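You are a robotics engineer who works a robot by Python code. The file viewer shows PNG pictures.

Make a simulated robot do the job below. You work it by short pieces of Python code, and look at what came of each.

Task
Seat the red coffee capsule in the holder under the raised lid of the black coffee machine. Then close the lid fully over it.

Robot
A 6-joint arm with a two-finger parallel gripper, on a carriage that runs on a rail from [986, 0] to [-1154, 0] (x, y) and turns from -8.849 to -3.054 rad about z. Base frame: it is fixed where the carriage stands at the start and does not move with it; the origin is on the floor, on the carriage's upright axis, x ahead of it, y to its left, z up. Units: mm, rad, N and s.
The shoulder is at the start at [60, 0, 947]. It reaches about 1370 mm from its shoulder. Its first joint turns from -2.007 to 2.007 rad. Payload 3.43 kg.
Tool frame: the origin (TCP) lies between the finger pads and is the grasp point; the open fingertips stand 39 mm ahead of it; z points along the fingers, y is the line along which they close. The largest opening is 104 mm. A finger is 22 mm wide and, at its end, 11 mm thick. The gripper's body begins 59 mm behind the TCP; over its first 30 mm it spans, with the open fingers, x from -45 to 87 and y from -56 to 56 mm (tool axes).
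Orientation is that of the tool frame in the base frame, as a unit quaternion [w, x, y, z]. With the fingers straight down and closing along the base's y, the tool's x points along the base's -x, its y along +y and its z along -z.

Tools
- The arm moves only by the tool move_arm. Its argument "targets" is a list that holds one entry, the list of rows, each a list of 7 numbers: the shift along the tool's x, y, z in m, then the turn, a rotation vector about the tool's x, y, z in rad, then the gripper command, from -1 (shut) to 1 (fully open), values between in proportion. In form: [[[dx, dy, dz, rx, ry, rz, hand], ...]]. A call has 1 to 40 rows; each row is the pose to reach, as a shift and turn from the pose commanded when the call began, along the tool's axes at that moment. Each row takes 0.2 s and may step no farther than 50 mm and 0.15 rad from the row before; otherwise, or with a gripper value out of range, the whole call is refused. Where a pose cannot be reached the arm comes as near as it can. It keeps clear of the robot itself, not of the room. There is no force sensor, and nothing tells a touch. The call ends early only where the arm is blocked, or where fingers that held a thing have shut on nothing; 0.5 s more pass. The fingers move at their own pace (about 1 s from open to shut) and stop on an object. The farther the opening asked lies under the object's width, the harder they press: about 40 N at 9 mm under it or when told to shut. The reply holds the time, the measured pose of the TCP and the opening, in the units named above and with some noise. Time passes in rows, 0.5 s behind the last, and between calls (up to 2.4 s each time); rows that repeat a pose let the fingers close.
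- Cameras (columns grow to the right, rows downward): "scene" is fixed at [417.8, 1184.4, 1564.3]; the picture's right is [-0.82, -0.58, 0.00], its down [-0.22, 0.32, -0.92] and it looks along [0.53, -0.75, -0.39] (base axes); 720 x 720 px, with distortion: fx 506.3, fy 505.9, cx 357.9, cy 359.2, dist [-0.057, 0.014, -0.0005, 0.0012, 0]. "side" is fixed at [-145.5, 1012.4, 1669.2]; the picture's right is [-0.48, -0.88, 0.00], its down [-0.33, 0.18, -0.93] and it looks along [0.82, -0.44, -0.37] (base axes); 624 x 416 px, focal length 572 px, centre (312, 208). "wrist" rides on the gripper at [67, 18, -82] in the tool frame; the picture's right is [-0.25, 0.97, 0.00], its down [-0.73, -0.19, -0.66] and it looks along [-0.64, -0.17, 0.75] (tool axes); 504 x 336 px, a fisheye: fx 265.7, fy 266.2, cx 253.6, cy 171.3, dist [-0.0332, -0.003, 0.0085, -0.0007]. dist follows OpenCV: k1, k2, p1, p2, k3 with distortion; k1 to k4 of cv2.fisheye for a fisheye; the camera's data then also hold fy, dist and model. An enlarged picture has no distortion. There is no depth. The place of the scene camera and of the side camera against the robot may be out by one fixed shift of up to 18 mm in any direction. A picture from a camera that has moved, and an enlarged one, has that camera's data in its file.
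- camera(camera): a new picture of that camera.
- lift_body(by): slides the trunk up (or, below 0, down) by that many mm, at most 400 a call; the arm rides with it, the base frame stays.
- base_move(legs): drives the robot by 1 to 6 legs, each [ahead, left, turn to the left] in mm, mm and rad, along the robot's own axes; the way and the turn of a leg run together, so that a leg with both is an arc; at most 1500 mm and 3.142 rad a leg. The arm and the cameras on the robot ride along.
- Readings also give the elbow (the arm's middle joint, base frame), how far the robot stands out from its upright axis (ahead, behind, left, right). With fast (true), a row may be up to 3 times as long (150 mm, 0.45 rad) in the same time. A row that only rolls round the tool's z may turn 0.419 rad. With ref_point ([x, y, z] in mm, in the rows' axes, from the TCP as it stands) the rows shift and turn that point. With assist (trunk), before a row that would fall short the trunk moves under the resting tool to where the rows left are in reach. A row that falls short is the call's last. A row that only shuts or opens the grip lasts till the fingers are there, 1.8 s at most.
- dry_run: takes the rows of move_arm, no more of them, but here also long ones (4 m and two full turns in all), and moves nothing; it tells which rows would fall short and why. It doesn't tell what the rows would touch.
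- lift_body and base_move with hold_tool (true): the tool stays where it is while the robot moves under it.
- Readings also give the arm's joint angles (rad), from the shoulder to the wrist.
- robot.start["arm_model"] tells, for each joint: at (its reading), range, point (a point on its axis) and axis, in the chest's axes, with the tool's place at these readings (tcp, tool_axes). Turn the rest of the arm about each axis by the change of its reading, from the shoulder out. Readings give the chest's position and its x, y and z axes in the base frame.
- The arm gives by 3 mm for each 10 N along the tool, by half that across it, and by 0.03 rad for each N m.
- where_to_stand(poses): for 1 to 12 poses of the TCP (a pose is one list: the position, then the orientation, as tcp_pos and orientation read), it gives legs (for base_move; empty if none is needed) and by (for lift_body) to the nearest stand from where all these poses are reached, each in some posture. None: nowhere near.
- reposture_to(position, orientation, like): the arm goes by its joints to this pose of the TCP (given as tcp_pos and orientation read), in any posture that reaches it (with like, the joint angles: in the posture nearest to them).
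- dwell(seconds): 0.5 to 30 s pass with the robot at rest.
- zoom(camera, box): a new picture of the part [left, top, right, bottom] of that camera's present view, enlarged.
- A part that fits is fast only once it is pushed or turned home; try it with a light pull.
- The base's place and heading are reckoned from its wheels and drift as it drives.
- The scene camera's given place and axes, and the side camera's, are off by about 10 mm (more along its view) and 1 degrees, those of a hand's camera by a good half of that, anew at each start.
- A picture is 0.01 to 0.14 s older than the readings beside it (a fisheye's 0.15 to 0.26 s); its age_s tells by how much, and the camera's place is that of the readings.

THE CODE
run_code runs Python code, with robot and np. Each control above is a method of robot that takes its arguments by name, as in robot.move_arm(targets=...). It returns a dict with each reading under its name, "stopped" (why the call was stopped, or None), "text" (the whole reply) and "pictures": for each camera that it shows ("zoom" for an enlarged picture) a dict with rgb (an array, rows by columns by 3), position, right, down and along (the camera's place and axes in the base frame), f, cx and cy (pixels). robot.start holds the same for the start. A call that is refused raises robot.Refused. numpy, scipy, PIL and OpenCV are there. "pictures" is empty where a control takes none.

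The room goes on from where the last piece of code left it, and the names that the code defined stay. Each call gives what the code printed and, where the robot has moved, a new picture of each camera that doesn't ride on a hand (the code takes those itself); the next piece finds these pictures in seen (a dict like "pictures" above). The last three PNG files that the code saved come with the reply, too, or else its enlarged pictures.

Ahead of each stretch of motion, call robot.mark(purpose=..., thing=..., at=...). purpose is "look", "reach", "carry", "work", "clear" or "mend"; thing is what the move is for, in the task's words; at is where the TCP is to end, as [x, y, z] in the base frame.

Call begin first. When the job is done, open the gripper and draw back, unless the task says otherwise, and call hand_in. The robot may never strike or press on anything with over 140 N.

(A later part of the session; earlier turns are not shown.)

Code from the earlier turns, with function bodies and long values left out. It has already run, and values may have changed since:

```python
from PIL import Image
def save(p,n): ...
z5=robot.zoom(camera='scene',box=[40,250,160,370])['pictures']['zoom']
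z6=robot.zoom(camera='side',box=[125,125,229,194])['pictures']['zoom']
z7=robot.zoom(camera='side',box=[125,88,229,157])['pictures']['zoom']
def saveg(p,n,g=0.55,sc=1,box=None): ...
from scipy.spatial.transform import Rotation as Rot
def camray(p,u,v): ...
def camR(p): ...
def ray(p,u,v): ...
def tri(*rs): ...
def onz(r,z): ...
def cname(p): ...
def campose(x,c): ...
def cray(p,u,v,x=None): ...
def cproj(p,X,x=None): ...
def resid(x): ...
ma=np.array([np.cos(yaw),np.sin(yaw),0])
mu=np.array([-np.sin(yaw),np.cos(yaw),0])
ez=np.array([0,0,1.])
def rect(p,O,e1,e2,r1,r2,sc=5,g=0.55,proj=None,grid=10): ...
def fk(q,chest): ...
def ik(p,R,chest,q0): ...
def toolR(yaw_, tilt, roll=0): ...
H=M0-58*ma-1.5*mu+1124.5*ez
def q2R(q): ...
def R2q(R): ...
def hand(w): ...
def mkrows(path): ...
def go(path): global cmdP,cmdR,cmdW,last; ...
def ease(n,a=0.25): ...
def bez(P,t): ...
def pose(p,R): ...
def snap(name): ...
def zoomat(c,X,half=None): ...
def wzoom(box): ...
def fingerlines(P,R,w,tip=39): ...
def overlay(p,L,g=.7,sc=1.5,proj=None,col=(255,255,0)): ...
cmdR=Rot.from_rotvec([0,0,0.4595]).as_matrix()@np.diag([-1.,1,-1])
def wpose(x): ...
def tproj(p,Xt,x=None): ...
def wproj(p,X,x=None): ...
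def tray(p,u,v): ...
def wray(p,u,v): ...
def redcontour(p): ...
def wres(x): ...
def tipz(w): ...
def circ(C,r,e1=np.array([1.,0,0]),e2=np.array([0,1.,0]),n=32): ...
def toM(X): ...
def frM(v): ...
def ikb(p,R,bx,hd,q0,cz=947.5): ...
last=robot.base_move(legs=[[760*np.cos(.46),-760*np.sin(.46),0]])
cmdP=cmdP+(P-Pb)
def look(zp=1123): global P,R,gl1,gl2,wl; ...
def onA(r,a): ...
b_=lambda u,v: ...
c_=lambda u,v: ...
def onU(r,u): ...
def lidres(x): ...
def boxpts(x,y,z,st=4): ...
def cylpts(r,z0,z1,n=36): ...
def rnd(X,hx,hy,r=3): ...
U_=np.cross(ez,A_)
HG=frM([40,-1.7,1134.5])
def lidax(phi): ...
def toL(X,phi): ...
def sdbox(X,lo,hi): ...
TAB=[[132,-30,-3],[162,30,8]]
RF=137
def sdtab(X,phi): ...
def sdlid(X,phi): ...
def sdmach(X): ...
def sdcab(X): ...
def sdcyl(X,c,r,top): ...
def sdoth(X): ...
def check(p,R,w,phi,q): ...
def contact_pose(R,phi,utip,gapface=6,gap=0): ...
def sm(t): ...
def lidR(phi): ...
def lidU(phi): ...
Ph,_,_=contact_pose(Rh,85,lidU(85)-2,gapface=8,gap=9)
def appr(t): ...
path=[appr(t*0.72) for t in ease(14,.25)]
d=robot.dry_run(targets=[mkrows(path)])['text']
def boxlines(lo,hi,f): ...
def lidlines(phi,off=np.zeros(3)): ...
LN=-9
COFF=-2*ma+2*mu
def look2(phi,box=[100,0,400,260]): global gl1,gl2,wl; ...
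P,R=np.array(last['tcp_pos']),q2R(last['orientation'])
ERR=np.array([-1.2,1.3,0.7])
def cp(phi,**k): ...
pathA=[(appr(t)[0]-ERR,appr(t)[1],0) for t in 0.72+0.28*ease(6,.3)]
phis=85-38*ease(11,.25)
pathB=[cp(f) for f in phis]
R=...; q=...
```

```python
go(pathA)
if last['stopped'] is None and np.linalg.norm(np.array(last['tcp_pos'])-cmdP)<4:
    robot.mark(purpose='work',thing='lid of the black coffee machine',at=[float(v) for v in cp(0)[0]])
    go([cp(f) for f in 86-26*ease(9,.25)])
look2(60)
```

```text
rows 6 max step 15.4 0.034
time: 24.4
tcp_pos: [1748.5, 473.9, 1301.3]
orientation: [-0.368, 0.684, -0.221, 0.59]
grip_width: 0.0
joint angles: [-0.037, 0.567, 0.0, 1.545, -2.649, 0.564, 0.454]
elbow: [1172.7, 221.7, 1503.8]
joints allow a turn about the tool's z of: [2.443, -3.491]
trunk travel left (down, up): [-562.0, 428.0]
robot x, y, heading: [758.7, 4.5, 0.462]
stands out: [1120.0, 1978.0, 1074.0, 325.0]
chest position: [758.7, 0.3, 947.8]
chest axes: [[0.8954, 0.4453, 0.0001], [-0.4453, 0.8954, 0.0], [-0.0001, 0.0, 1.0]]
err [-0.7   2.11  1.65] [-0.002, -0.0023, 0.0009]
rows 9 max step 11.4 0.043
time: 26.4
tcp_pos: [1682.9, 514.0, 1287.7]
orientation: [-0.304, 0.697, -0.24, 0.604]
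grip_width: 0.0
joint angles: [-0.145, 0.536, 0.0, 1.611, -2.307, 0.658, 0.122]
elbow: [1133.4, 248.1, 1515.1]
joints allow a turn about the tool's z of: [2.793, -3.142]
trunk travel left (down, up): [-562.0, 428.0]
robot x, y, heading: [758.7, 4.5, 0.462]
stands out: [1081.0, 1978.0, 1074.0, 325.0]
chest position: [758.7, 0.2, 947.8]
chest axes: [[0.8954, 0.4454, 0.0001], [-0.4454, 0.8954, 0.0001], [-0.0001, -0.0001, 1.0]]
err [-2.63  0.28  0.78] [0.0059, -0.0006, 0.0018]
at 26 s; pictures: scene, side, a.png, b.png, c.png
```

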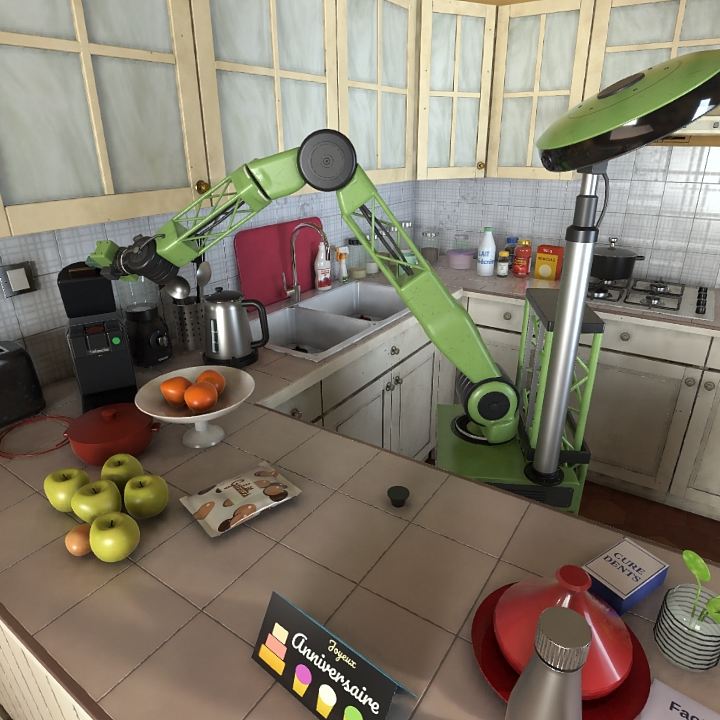

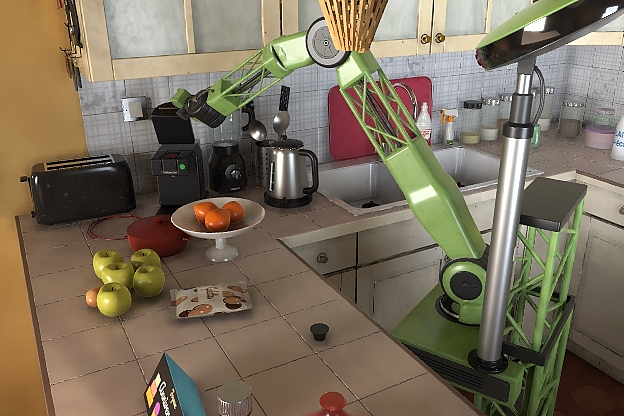

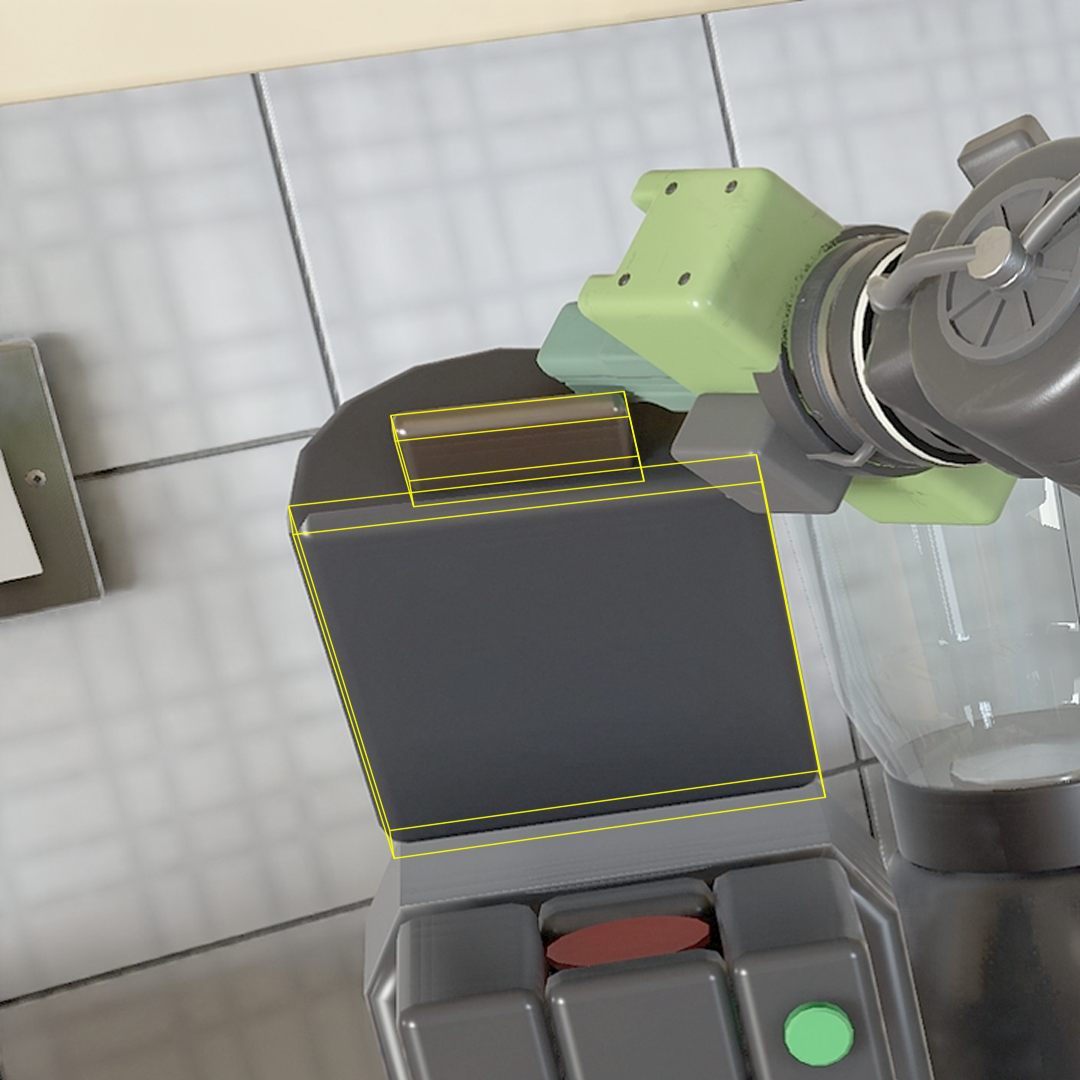

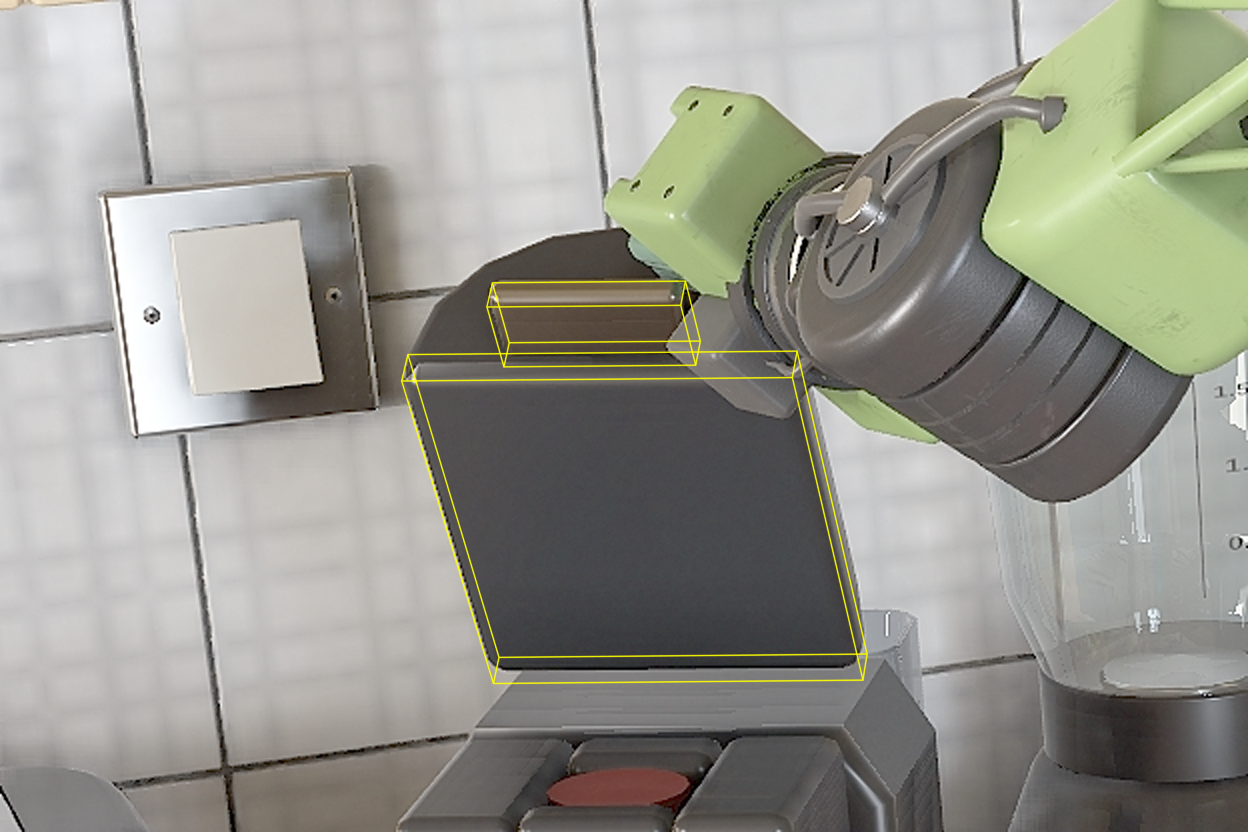

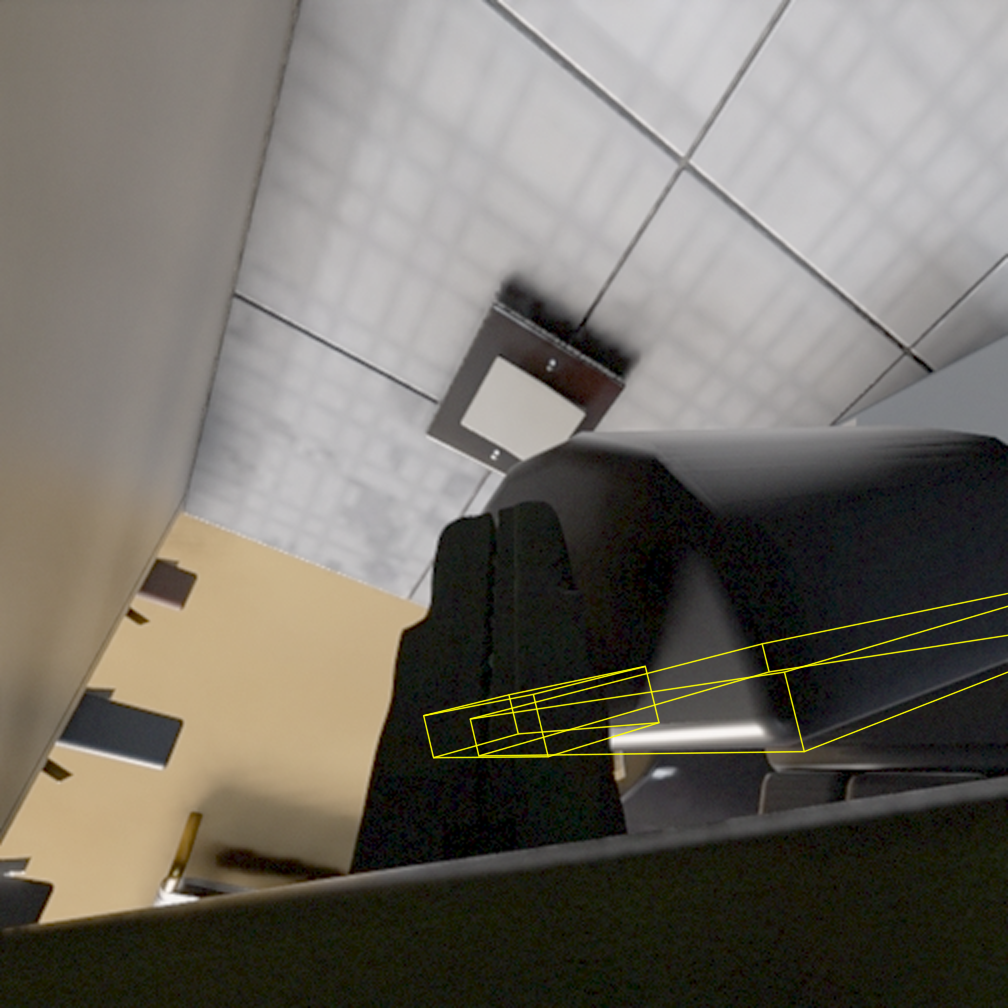

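```python
print('rear edge',onA(cray(gl1,610/1.5,814/1.5),32),onA(cray(gl2,680/2,668/2),32),'was',onA(cray(z5,320,386.5),32),onA(cray(z7,630/2,668.5/2),32))
print('button',toM(tri(cray(gl1,818.5/1.5,1036/1.5),cray(z6,691/2,503/2))[0]))
HG=frM([35.5,-1.7,1137]);LN=-5;TAB=[[130,-30,1],[159.5,30,11]];RF=134.5
phis=58-46*ease(13,.25)
path=[cp(f) for f in phis]
q=np.array(last['joint angles']);print(toM(cmdP))
for (p,R,w),f in zip(path,phis):
    q,c=check(p+ERR,R,w,f,q);print(round(f),toM(p).round(0),c.round(0),q[[0,4,5,6]])
d=robot.dry_run(targets=[mkrows(path)])['text'];print(d)
if d.startswith('every'):
    go(path);look2(12)
```

```text
rear edge [  32.      0.42 1135.17] [  32.    -0.3 1135.5] was [  32.      0.75 1137.66] [  32.     -0.93 1137.94]
button [-110.27  -45.47 1100.05]
[ -21.84  -33.6  1286.92]
57 [ -30.  -32. 1287.] [  0.   6.  35. 116.  31. 168.] [-0.16 -2.22  0.67  0.02]
55 [ -35.  -31. 1285.] [  0.   6.  36. 115.  32. 168.] [-0.18 -2.17  0.69 -0.06]
51 [ -45.  -29. 1280.] [  0.   6.  39. 114.  35. 168.] [-0.2  -2.07  0.72 -0.19]
47 [ -56.  -25. 1274.] [  0.   6.  44. 112.  41. 168.] [-0.22 -1.96  0.76 -0.35]
42 [ -67.  -22. 1266.] [  0.   6.  48. 110.  47. 166.] [-0.25 -1.85  0.81 -0.51]
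37 [ -78.  -19. 1257.] [  0.   6.  50. 107.  54. 162.] [-0.27 -1.76  0.86 -0.66]
33 [ -88.  -16. 1246.] [  0.   6.  52. 105.  60. 157.] [-0.29 -1.69  0.91 -0.78]
28 [ -97.  -13. 1232.] [  0.   6.  55.  92.  68. 148.] [-0.31 -1.62  0.96 -0.89]
23 [-104.  -11. 1221.] [  0.   6.  56.  80.  75. 139.] [-0.32 -1.57  0.99 -0.98]
19 [-110.  -10. 1209.] [ -0.   6.  58.  69.  82. 129.] [-0.33 -1.54  1.02 -1.04]
15 [-114.   -9. 1200.] [  0.   6.  59.  60.  88. 122.] [-0.33 -1.52  1.04 -1.07]
13 [-116.   -9. 1195.] [  0.   6.  60.  55.  92. 118.] [-0.34 -1.51  1.05 -1.08]
12 [-117.   -9. 1194.] [  0.   6.  60.  54.  94. 116.] [-0.34 -1.51  1.05 -1.08]
rows 13 max step 16.6 0.106
every row is in reach
rows 13 max step 16.6 0.106
time: 29.4
tcp_pos: [1613.8, 582.7, 1194.2]
orientation: [0.095, 0.794, -0.143, 0.583]
grip_width: 0.0
joint angles: [-0.335, 0.656, 0.0, 1.482, -1.525, 1.047, -1.07]
elbow: [1132.8, 352.4, 1466.3]
joints allow a turn about the tool's z of: [4.014, -1.92]
trunk travel left (down, up): [-562.0, 428.0]
robot x, y, heading: [758.7, 4.5, 0.462]
stands out: [1048.0, 1978.0, 1074.0, 325.0]
chest position: [758.8, 0.3, 947.8]
chest axes: [[0.8954, 0.4453, 0.0], [-0.4453, 0.8954, 0.0], [0.0, 0.0001, 1.0]]
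err [-0.46  1.57  0.42] [0.0045, -0.0068, 0.002]
at 29 s; pictures: scene, side, a.png, b.png, c.png
```

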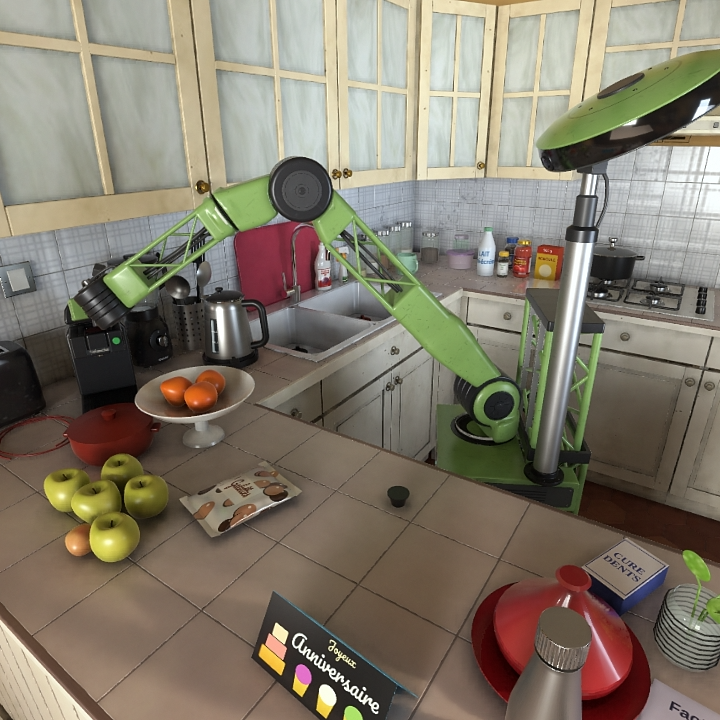

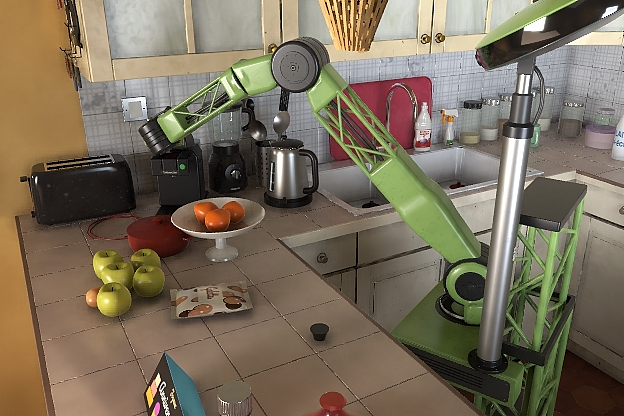

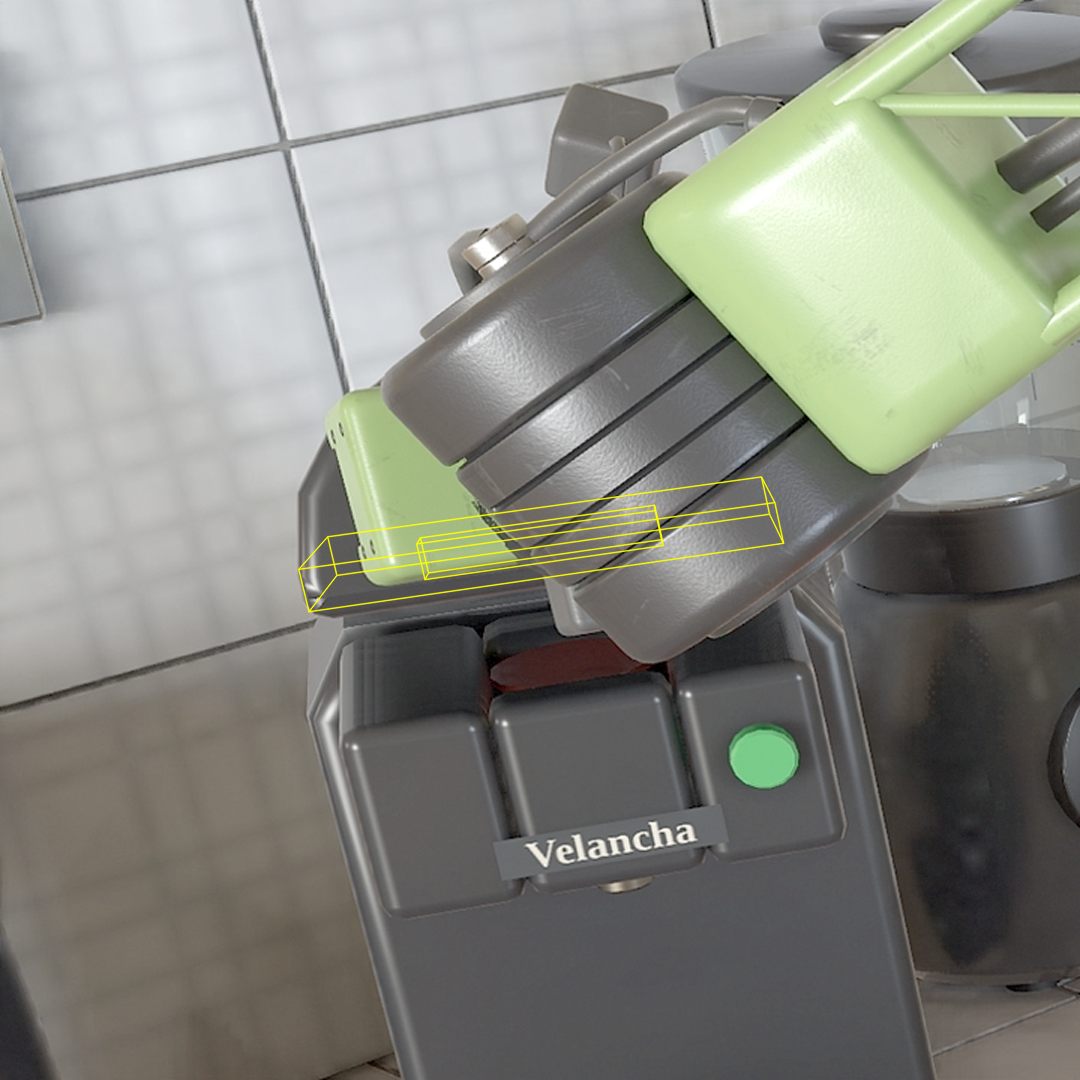

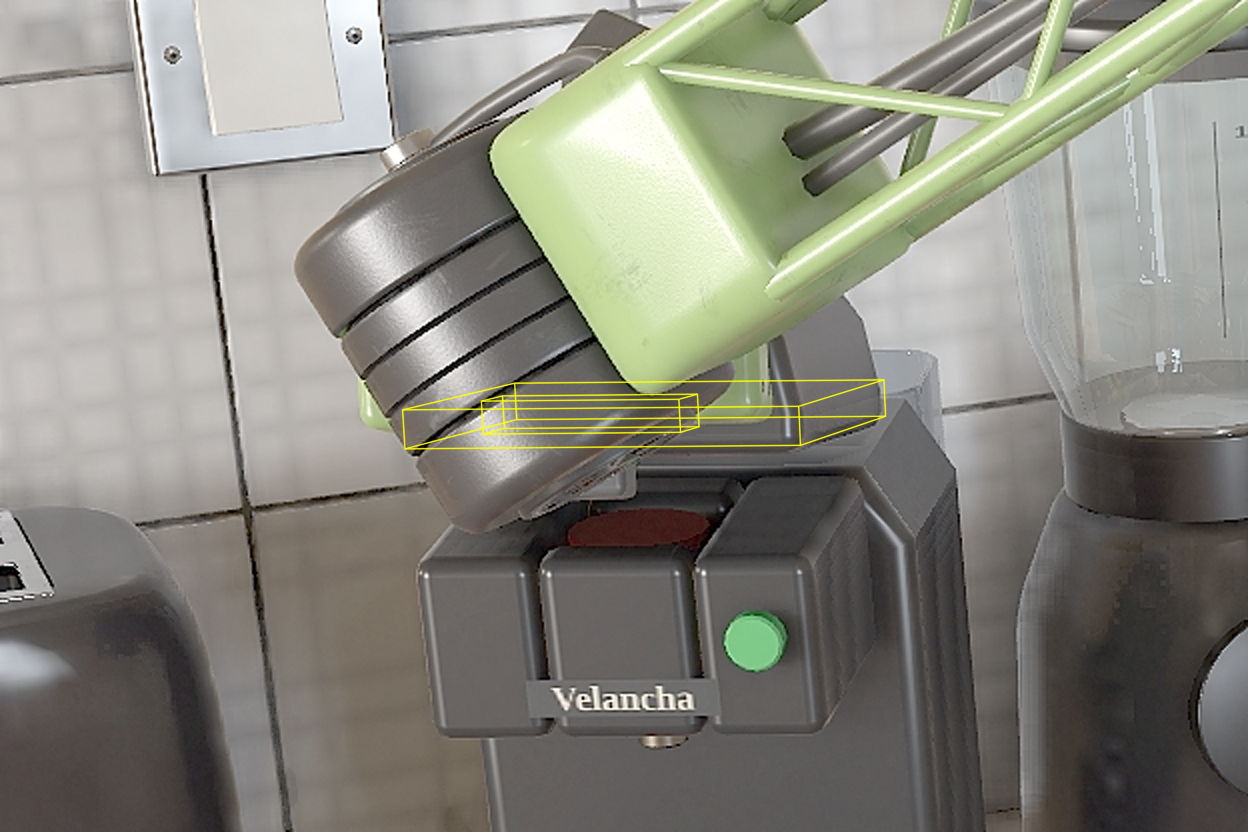

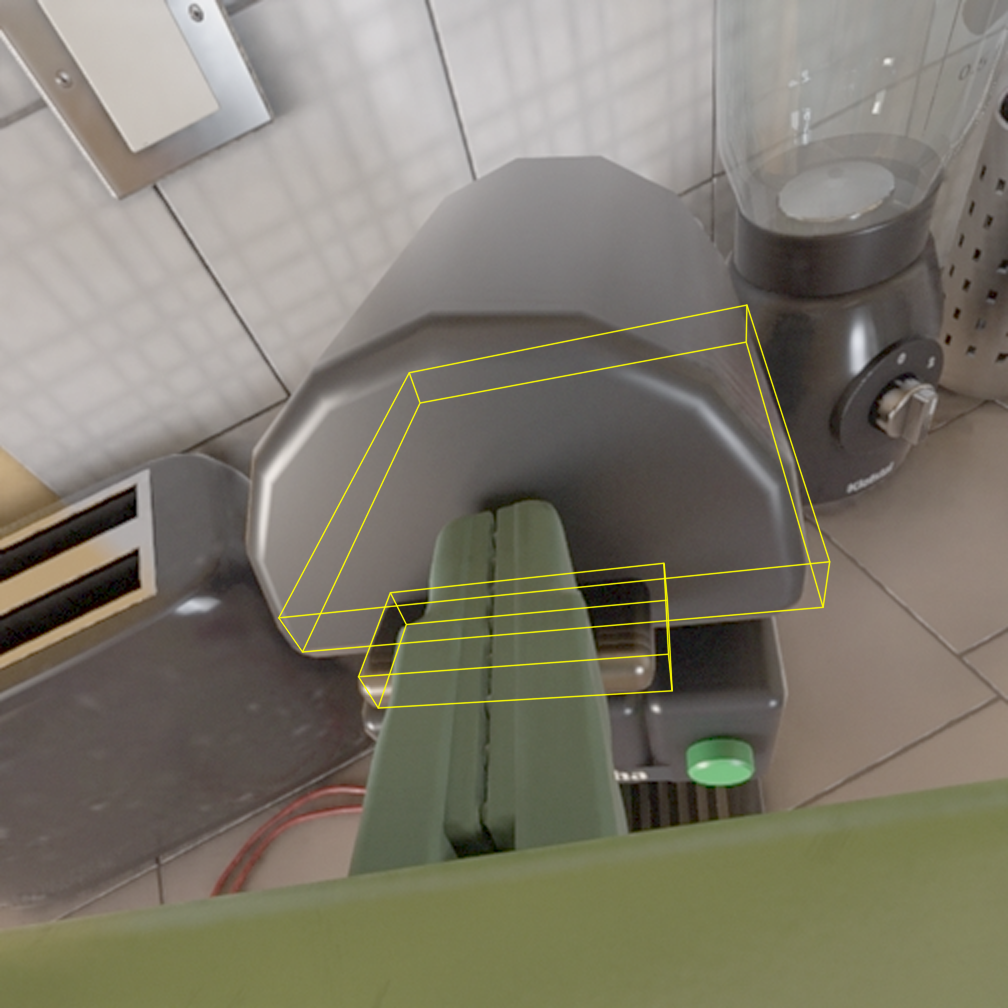

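```python
phis=12-14.4*ease(7,.3)
path=[cp(f) for f in phis]
for (p,R,w),f in zip(path,phis):
    q,c=check(p+ERR,R,w,f,q);print(round(f,1),toM(p).round(0),c.round(0),q[[0,4,5,6]])
d=robot.dry_run(targets=[mkrows(path)])['text'];print(d)
def look3():
    global wl,gl1,gl2
    gl1=zoomat('scene',H+30*ez);gl2=zoomat('side',H+20*ez);wl=wzoom([100,0,400,260])
    saveg(gl1,'a.png',g=.55,sc=2.4,box=(140,150,600,600));saveg(gl2,'b.png',g=.55,sc=3.2,box=(140,40,530,380));saveg(wl,'c.png',g=.5,sc=2)
if d.startswith('every'):
    go(path);look3()
```

```text
11.3 [-118.   -9. 1192.] [  0.   6.  61.  52.  95. 114.] [-0.34 -1.51  1.05 -1.09]
9.2 [-120.   -9. 1187.] [  0.   6.  62.  47. 100. 110.] [-0.34 -1.51  1.06 -1.08]
6.3 [-122.   -9. 1180.] [ -0.   6.  63.  40. 107. 102.] [-0.34 -1.52  1.06 -1.07]
3.3 [-125.   -9. 1173.] [ -0.   6.  64.  33. 114.  95.] [-0.35 -1.52  1.06 -1.05]
0.4 [-126.   -9. 1165.] [ -0.   6.  66.  27. 121.  88.] [-0.35 -1.53  1.06 -1.04]
-1.7 [-128.   -9. 1160.] [  0.   6.  66.  22. 127.  83.] [-0.35 -1.53  1.06 -1.03]
-2.4 [-128.   -9. 1158.] [ -0.   6.  67.  21. 128.  81.] [-0.35 -1.54  1.06 -1.02]
rows 7 max step 7.8 0.006
every row is in reach
rows 7 max step 7.8 0.006
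time: 31.1
tcp_pos: [1603.2, 587.7, 1164.0]
orientation: [0.103, 0.794, -0.141, 0.583]
grip_width: 0.0
joint angles: [-0.349, 0.677, 0.0, 1.513, -1.546, 1.066, -1.021]
elbow: [1134.2, 365.8, 1454.5]
joints allow a turn about the tool's z of: [4.014, -1.92]
trunk travel left (down, up): [-562.0, 428.0]
robot x, y, heading: [758.7, 4.5, 0.462]
stands out: [1042.0, 1979.0, 1074.0, 324.0]
chest position: [758.5, -0.0, 948.1]
chest axes: [[0.8954, 0.4452, 0.0005], [-0.4452, 0.8954, 0.0001], [-0.0004, -0.0003, 1.0]]
err [-1.38  1.27  6.27] [-0.0026, -0.0096, -0.0018]
at 31 s; pictures: scene, side, a.png, b.png, c.png
```

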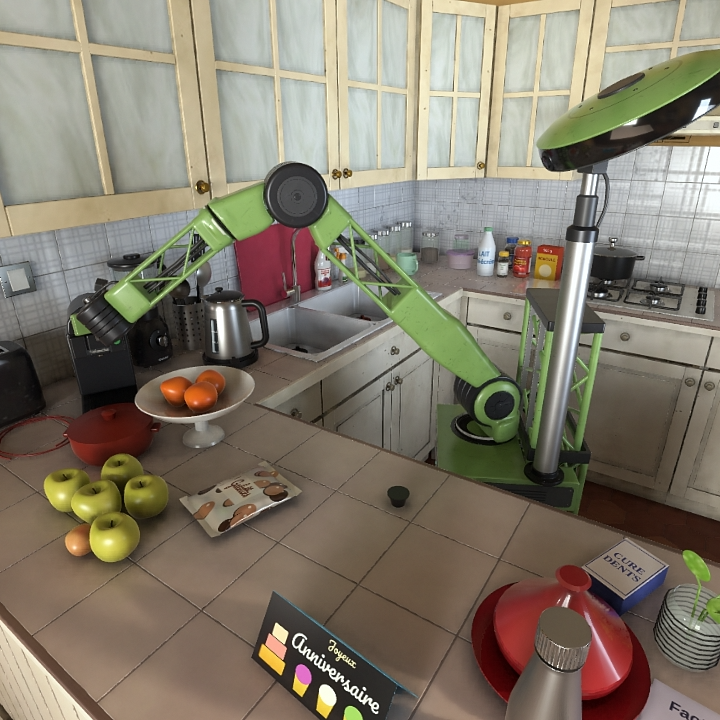

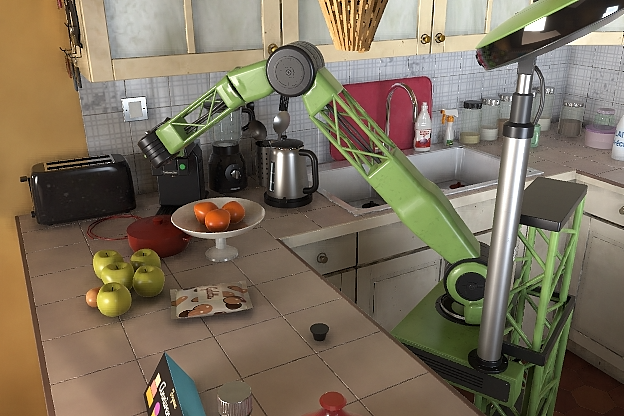

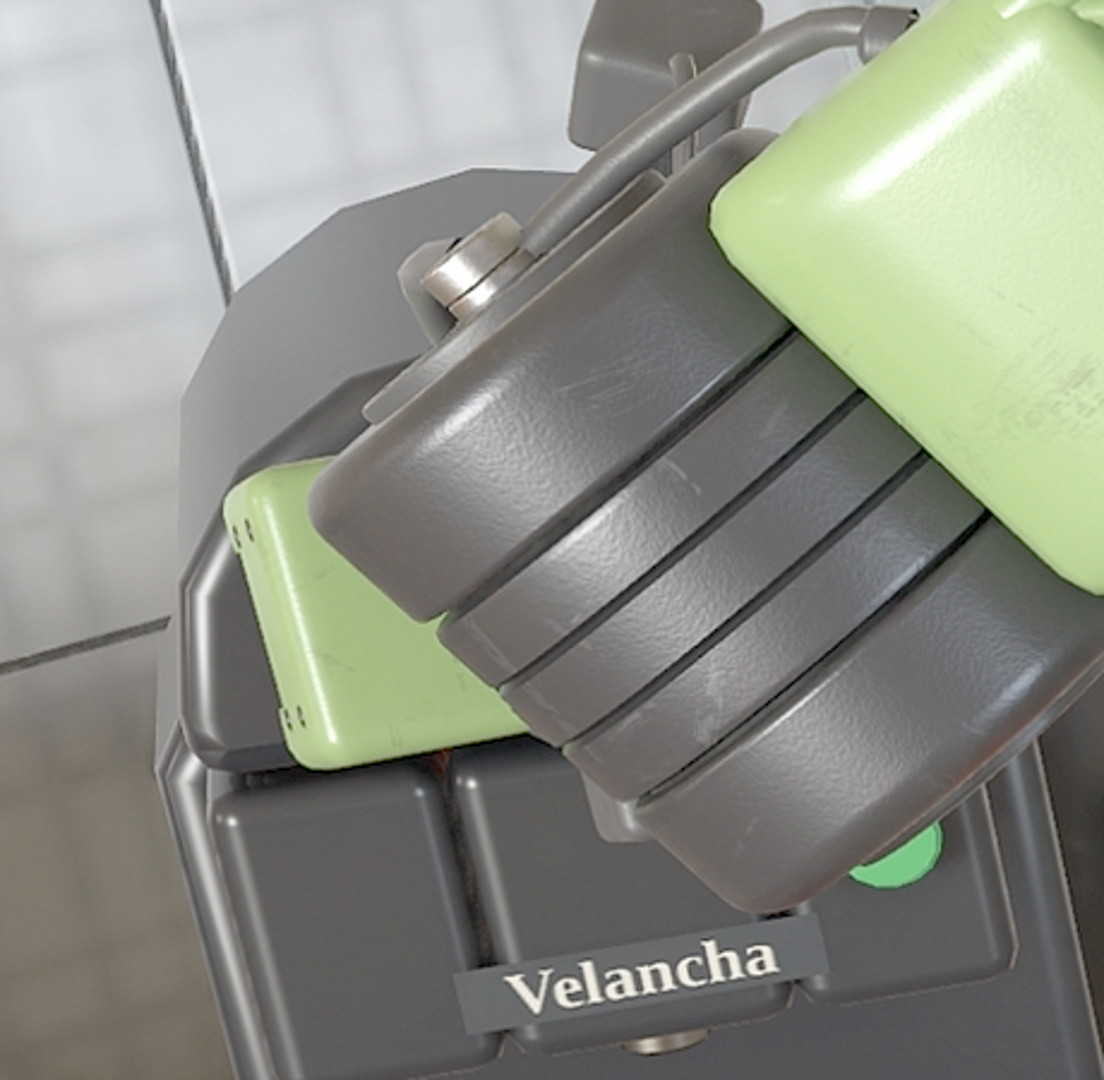

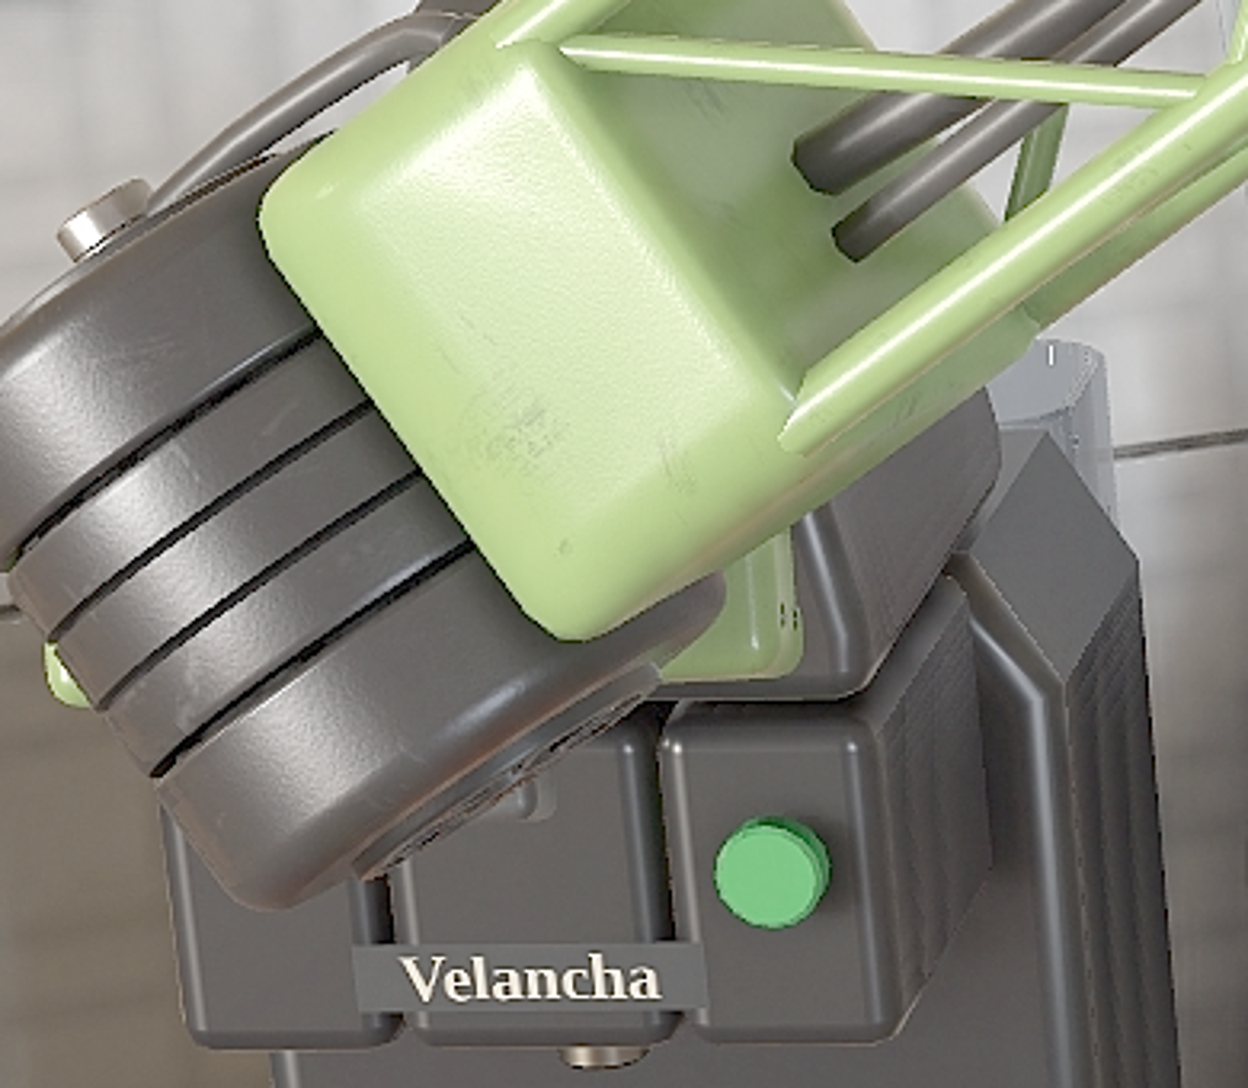

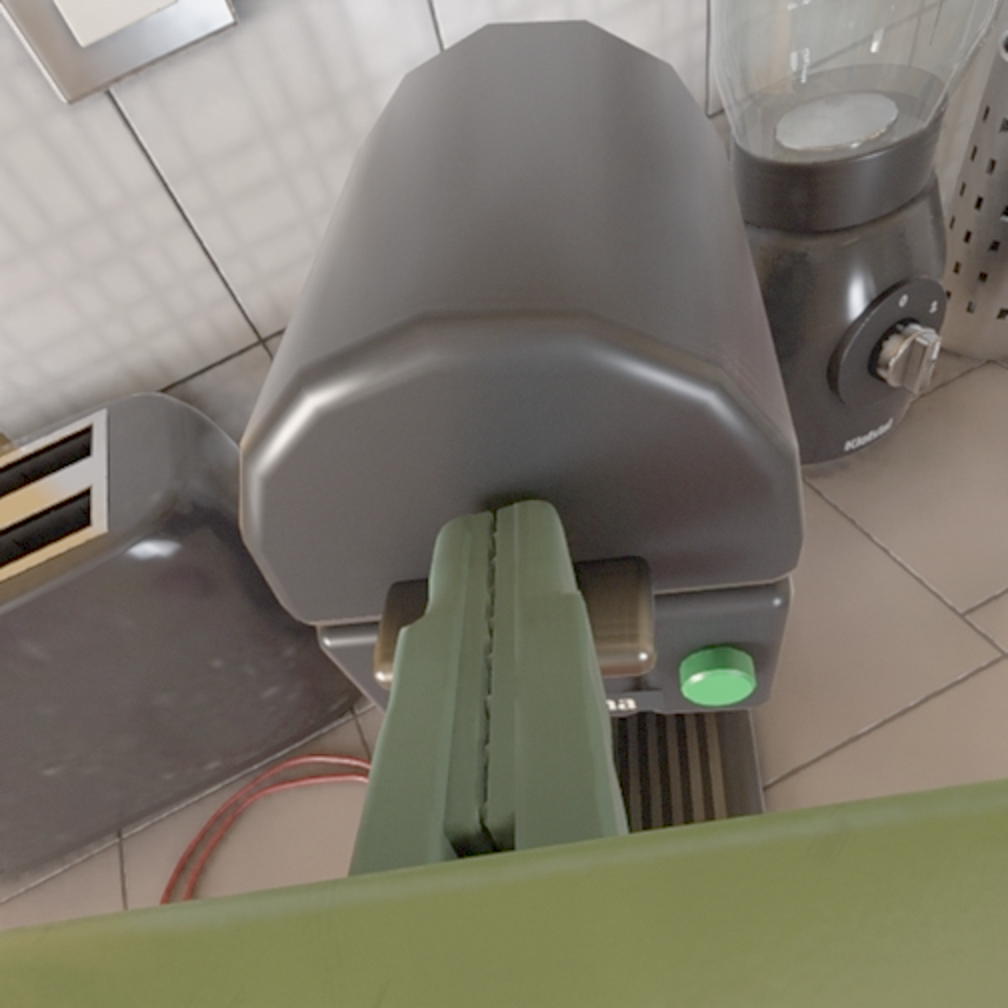

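```python
a_=lambda u,v:cray(gl1,u/2.4+140,v/2.4+150)
print(onA(a_(341,209),29),onA(a_(353,376),-98))
print(onA(a_(232,297),29),onA(a_(238,470),-98))
print('front lower edge',onA(a_(250,772),-100))
L=[(frM([-100,-63,z]),frM([32,-61.3,z])) for z in (1123.5,1127,1131)]
im1=overlay(gl2,[],g=.45,sc=7)[1000:2050,2600:3400];im2=overlay(gl2,L,g=.45,sc=7)[1000:2050,2600:3400]
Image.fromarray(np.hstack([im1,im2])).save('a.png')
n1=np.cross(wray(wl,404/2,74/2)[1],wray(wl,275/2,355/2)[1]);n2=np.cross(wray(wl,722/2,140/2)[1],wray(wl,797/2,445/2)[1])
v=np.cross(n1,n2);v/=np.linalg.norm(v);print('lid axis',v@ma,v@mu,np.degrees(np.arcsin(v[2])))
```

```text
[  29.     24.59 1194.34] [ -98.     21.84 1195.32]
[  29.     45.96 1180.11] [ -98.     42.64 1181.37]
front lower edge [-100.     52.18 1127.42]
lid axis -0.9994908194957459 -0.014428505339838726 1.6308061082998648
at 31 s; pictures: a.png
```

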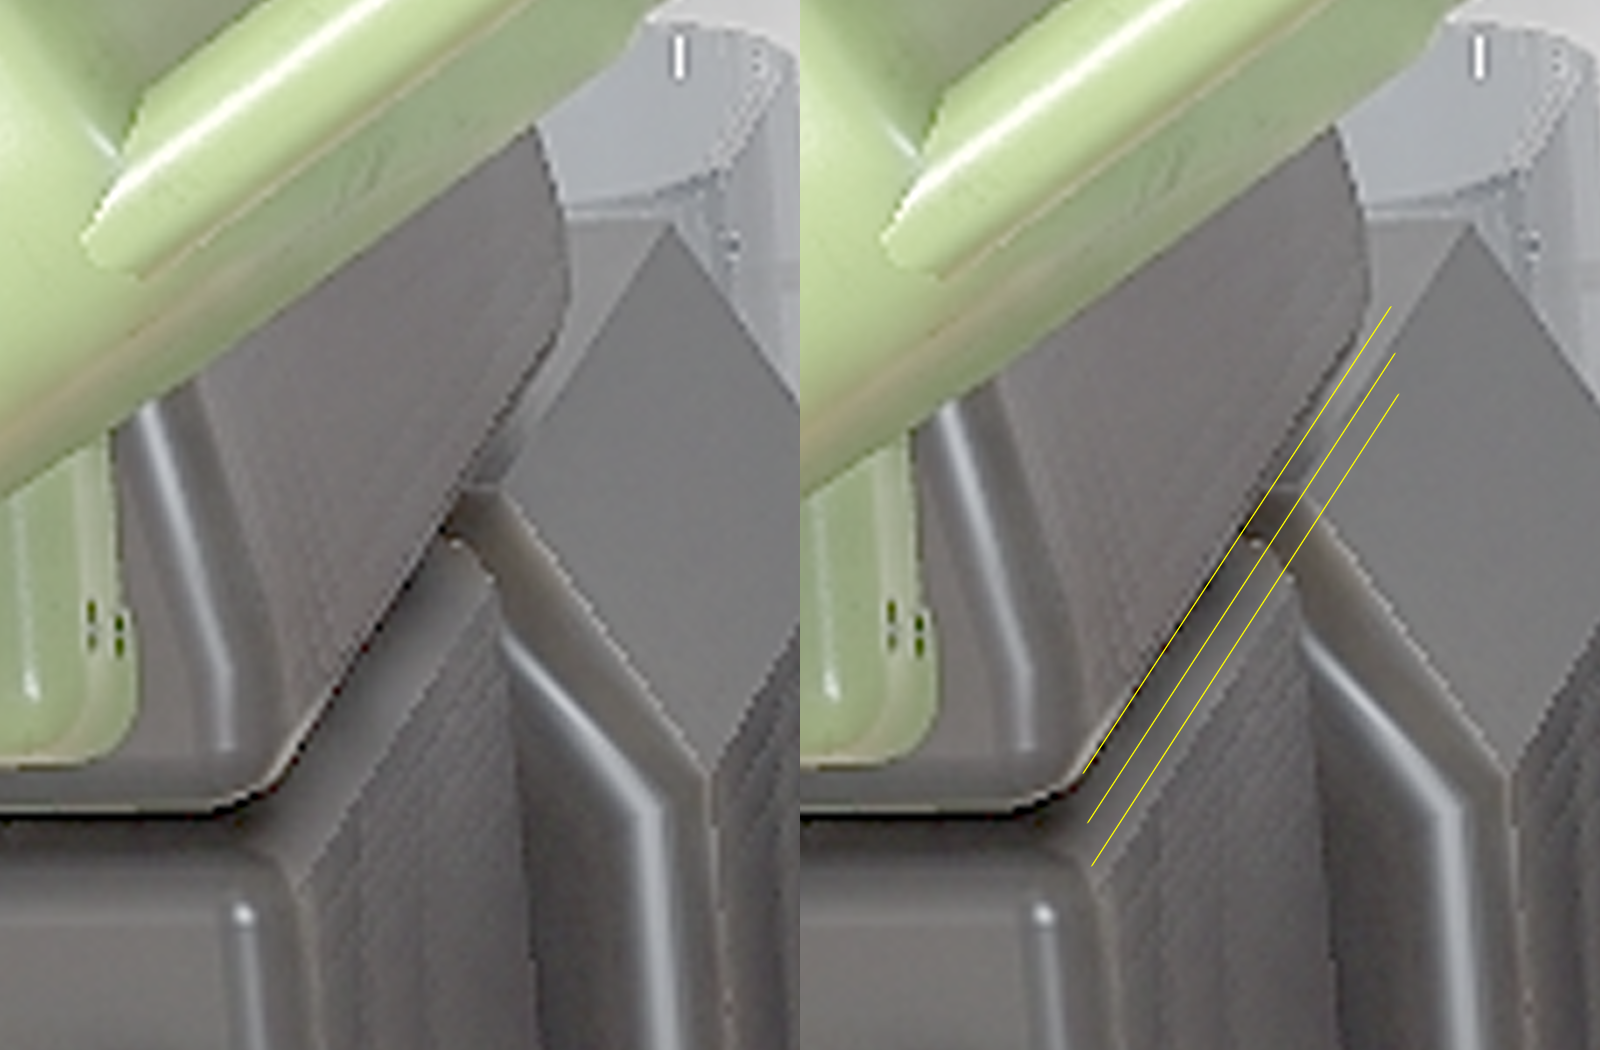

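```python
Pe=frM([-225,-130,1225]);P_=cmdP.copy()
robot.mark(purpose='clear',thing='lid of the black coffee machine',at=[float(v) for v in Pe])
path=[(bez([P_,P_+35*ez-8*ma,P_+55*ez-70*ma-30*mu,Pe],t),cmdR,104*float(np.clip((t-0.25)/0.5,0,1))) for t in ease(11,.25)]
for p,R,w in path:
    q,c=check(p+ERR,R,w,-0.5,q);print(toM(p).round(0),round(w),c.round(0),q[[0,4,5,6]])
d=robot.dry_run(targets=[mkrows(path)])['text'];print(d)
if d.startswith('every'):
    go(path);look3()
    wl=wzoom([20,0,260,180]);saveg(wl,'c.png',g=.5,sc=2)
```

```text
[-128.   -9. 1160.] 0 [ -3.   8.  67.  23. 127.  83.] [-0.35 -1.53  1.06 -1.03]
[-131.  -10. 1167.] 0 [  4.  10.  71.  30. 123.  88.] [-0.35 -1.53  1.06 -1.04]
[-138.  -13. 1177.] 0 [ 14.  17.  81.  42. 119.  94.] [-0.36 -1.52  1.07 -1.05]
[-149.  -19. 1187.] 14 [ 25.  25.  96.  54. 121.  99.] [-0.37 -1.51  1.08 -1.05]
[-162.  -29. 1196.] 39 [ 37.  33. 113.  64. 128. 102.] [-0.38 -1.5   1.09 -1.05]
[-177.  -43. 1204.] 65 [ 51.  44. 131.  75. 140. 108.] [-0.4  -1.5   1.1  -1.04]
[-191.  -61. 1211.] 90 [ 63.  64. 150.  92. 156. 115.] [-0.41 -1.5   1.11 -1.02]
[-206.  -83. 1217.] 104 [ 77.  81. 168. 107. 175. 121.] [-0.42 -1.5   1.12 -1.  ]
[-217. -107. 1222.] 104 [ 90.  93. 184. 119. 185. 125.] [-0.43 -1.51  1.12 -0.97]
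[-223. -124. 1224.] 104 [100. 100. 194. 125. 188. 128.] [-0.44 -1.51  1.13 -0.96]
[-225. -130. 1225.] 104 [103. 102. 197. 128. 190. 128.] [-0.44 -1.52  1.13 -0.95]
rows 11 max step 27.2 0
would fall short: row 5, 6, 7, 8, 9, 10, 11 (row 5: the arm would meet the robot's body; short by 19.0 mm and 0.0 rad; no clear posture reaches the last pose from here; it does with the tool turned by [0.157, -0.052, 0.506] rad about the base axes; with assist the robot looks for a place from which the rows are in reach)
at 31 s; pictures: scene, side
```

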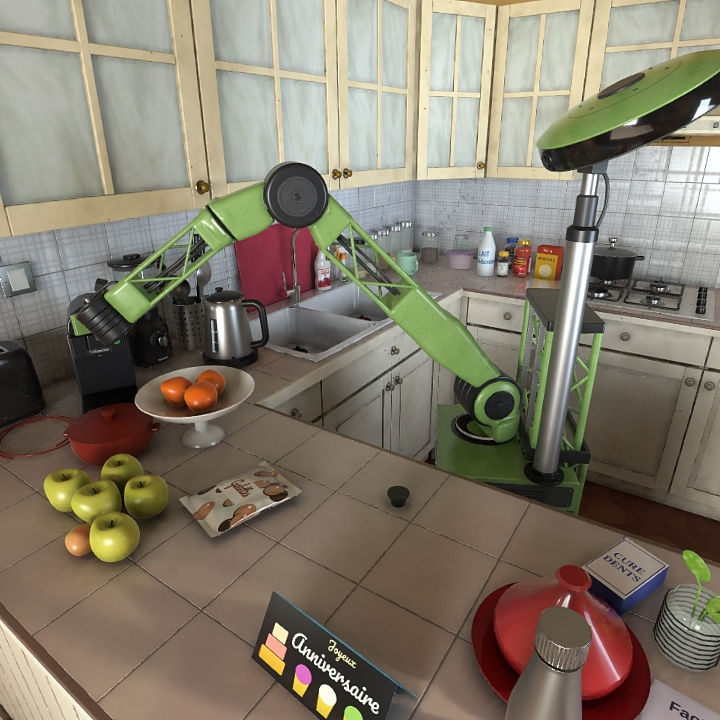

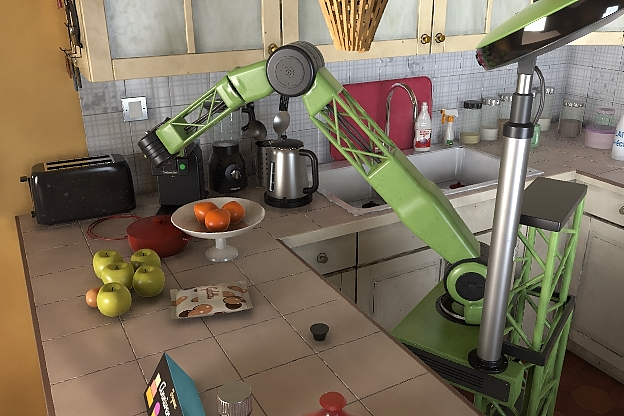

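```python
Pe=frM([-205,-145,1225]);R_=cmdR.copy()
robot.mark(purpose='clear',thing='lid of the black coffee machine',at=[float(v) for v in Pe])
path=[(bez([P_,P_+35*ez-6*ma,P_+55*ez-50*ma-50*mu,Pe],t),Rot.from_rotvec([0,0,0.5*t**1.5]).as_matrix()@R_,104*float(np.clip((t-0.3)/0.45,0,1))) for t in ease(11,.25)]
cs=[]
for p,R,w in path:
    q,c=check(p+ERR,R,w,-0.5,q);cs.append(c);print(toM(p).round(0),round(w),c.round(0),q[[0,4,5,6]])
d=robot.dry_run(targets=[mkrows(path)])['text'];print(d)
if d.startswith('every') and np.array(cs)[2:].min()>8:
    go(path);look3()
    wl=wzoom([80,0,380,240]);saveg(wl,'c.png',g=.5,sc=2)
```

```text
[-128.   -9. 1160.] 0 [ -3.   7.  66.  23. 127.  83.] [-0.35 -1.53  1.06 -1.03]
[-130.  -10. 1167.] 0 [  4.   9.  70.  30. 122.  88.] [-0.35 -1.54  1.05 -1.03]
[-135.  -15. 1177.] 0 [ 14.  14.  78.  41. 118.  93.] [-0.35 -1.55  1.03 -1.03]
[-143.  -24. 1187.] 4 [ 24.  21.  90.  53. 119.  97.] [-0.35 -1.59  0.99 -1.02]
[-153.  -37. 1196.] 32 [ 35.  23. 104.  60. 124. 101.] [-0.35 -1.63  0.95 -1.  ]
[-164.  -54. 1204.] 60 [ 48.  29. 119.  67. 134. 108.] [-0.35 -1.69  0.9  -0.96]
[-176.  -74. 1211.] 88 [ 63.  47. 137.  81. 148. 115.] [-0.35 -1.77  0.84 -0.91]
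[-187.  -99. 1217.] 104 [ 80.  71. 158. 101. 164. 121.] [-0.34 -1.87  0.79 -0.85]
[-197. -123. 1222.] 104 [ 98.  93. 179. 120. 181. 125.] [-0.33 -1.98  0.74 -0.78]
[-203. -139. 1224.] 104 [112. 107. 193. 133. 188. 128.] [-0.32 -2.06  0.71 -0.73]
[-205. -145. 1225.] 104 [117. 112. 198. 137. 189. 129.] [-0.32 -2.09  0.7  -0.71]
rows 11 max step 27.5 0.078
every row is in reach
rows 11 max step 27.5 0.078
time: 33.8
tcp_pos: [1470.4, 505.3, 1225.5]
orientation: [-0.045, 0.805, 0.063, 0.588]
grip_width: 104.1
joint angles: [-0.316, 0.347, 0.0, 2.002, -2.1, 0.703, -0.703]
elbow: [1011.0, 224.2, 1580.0]
joints allow a turn about the tool's z of: [3.665, -2.269]
trunk travel left (down, up): [-562.0, 428.0]
robot x, y, heading: [758.7, 4.5, 0.462]
stands out: [920.0, 1978.0, 1074.0, 324.0]
chest position: [758.7, 0.3, 947.8]
chest axes: [[0.8954, 0.4454, 0.0], [-0.4454, 0.8954, -0.0001], [-0.0001, 0.0001, 1.0]]
err [-0.94  0.5   0.5 ] [-0.0009, -0.0052, 0.0041]
at 34 s; pictures: scene, side, a.png, b.png, c.png
```

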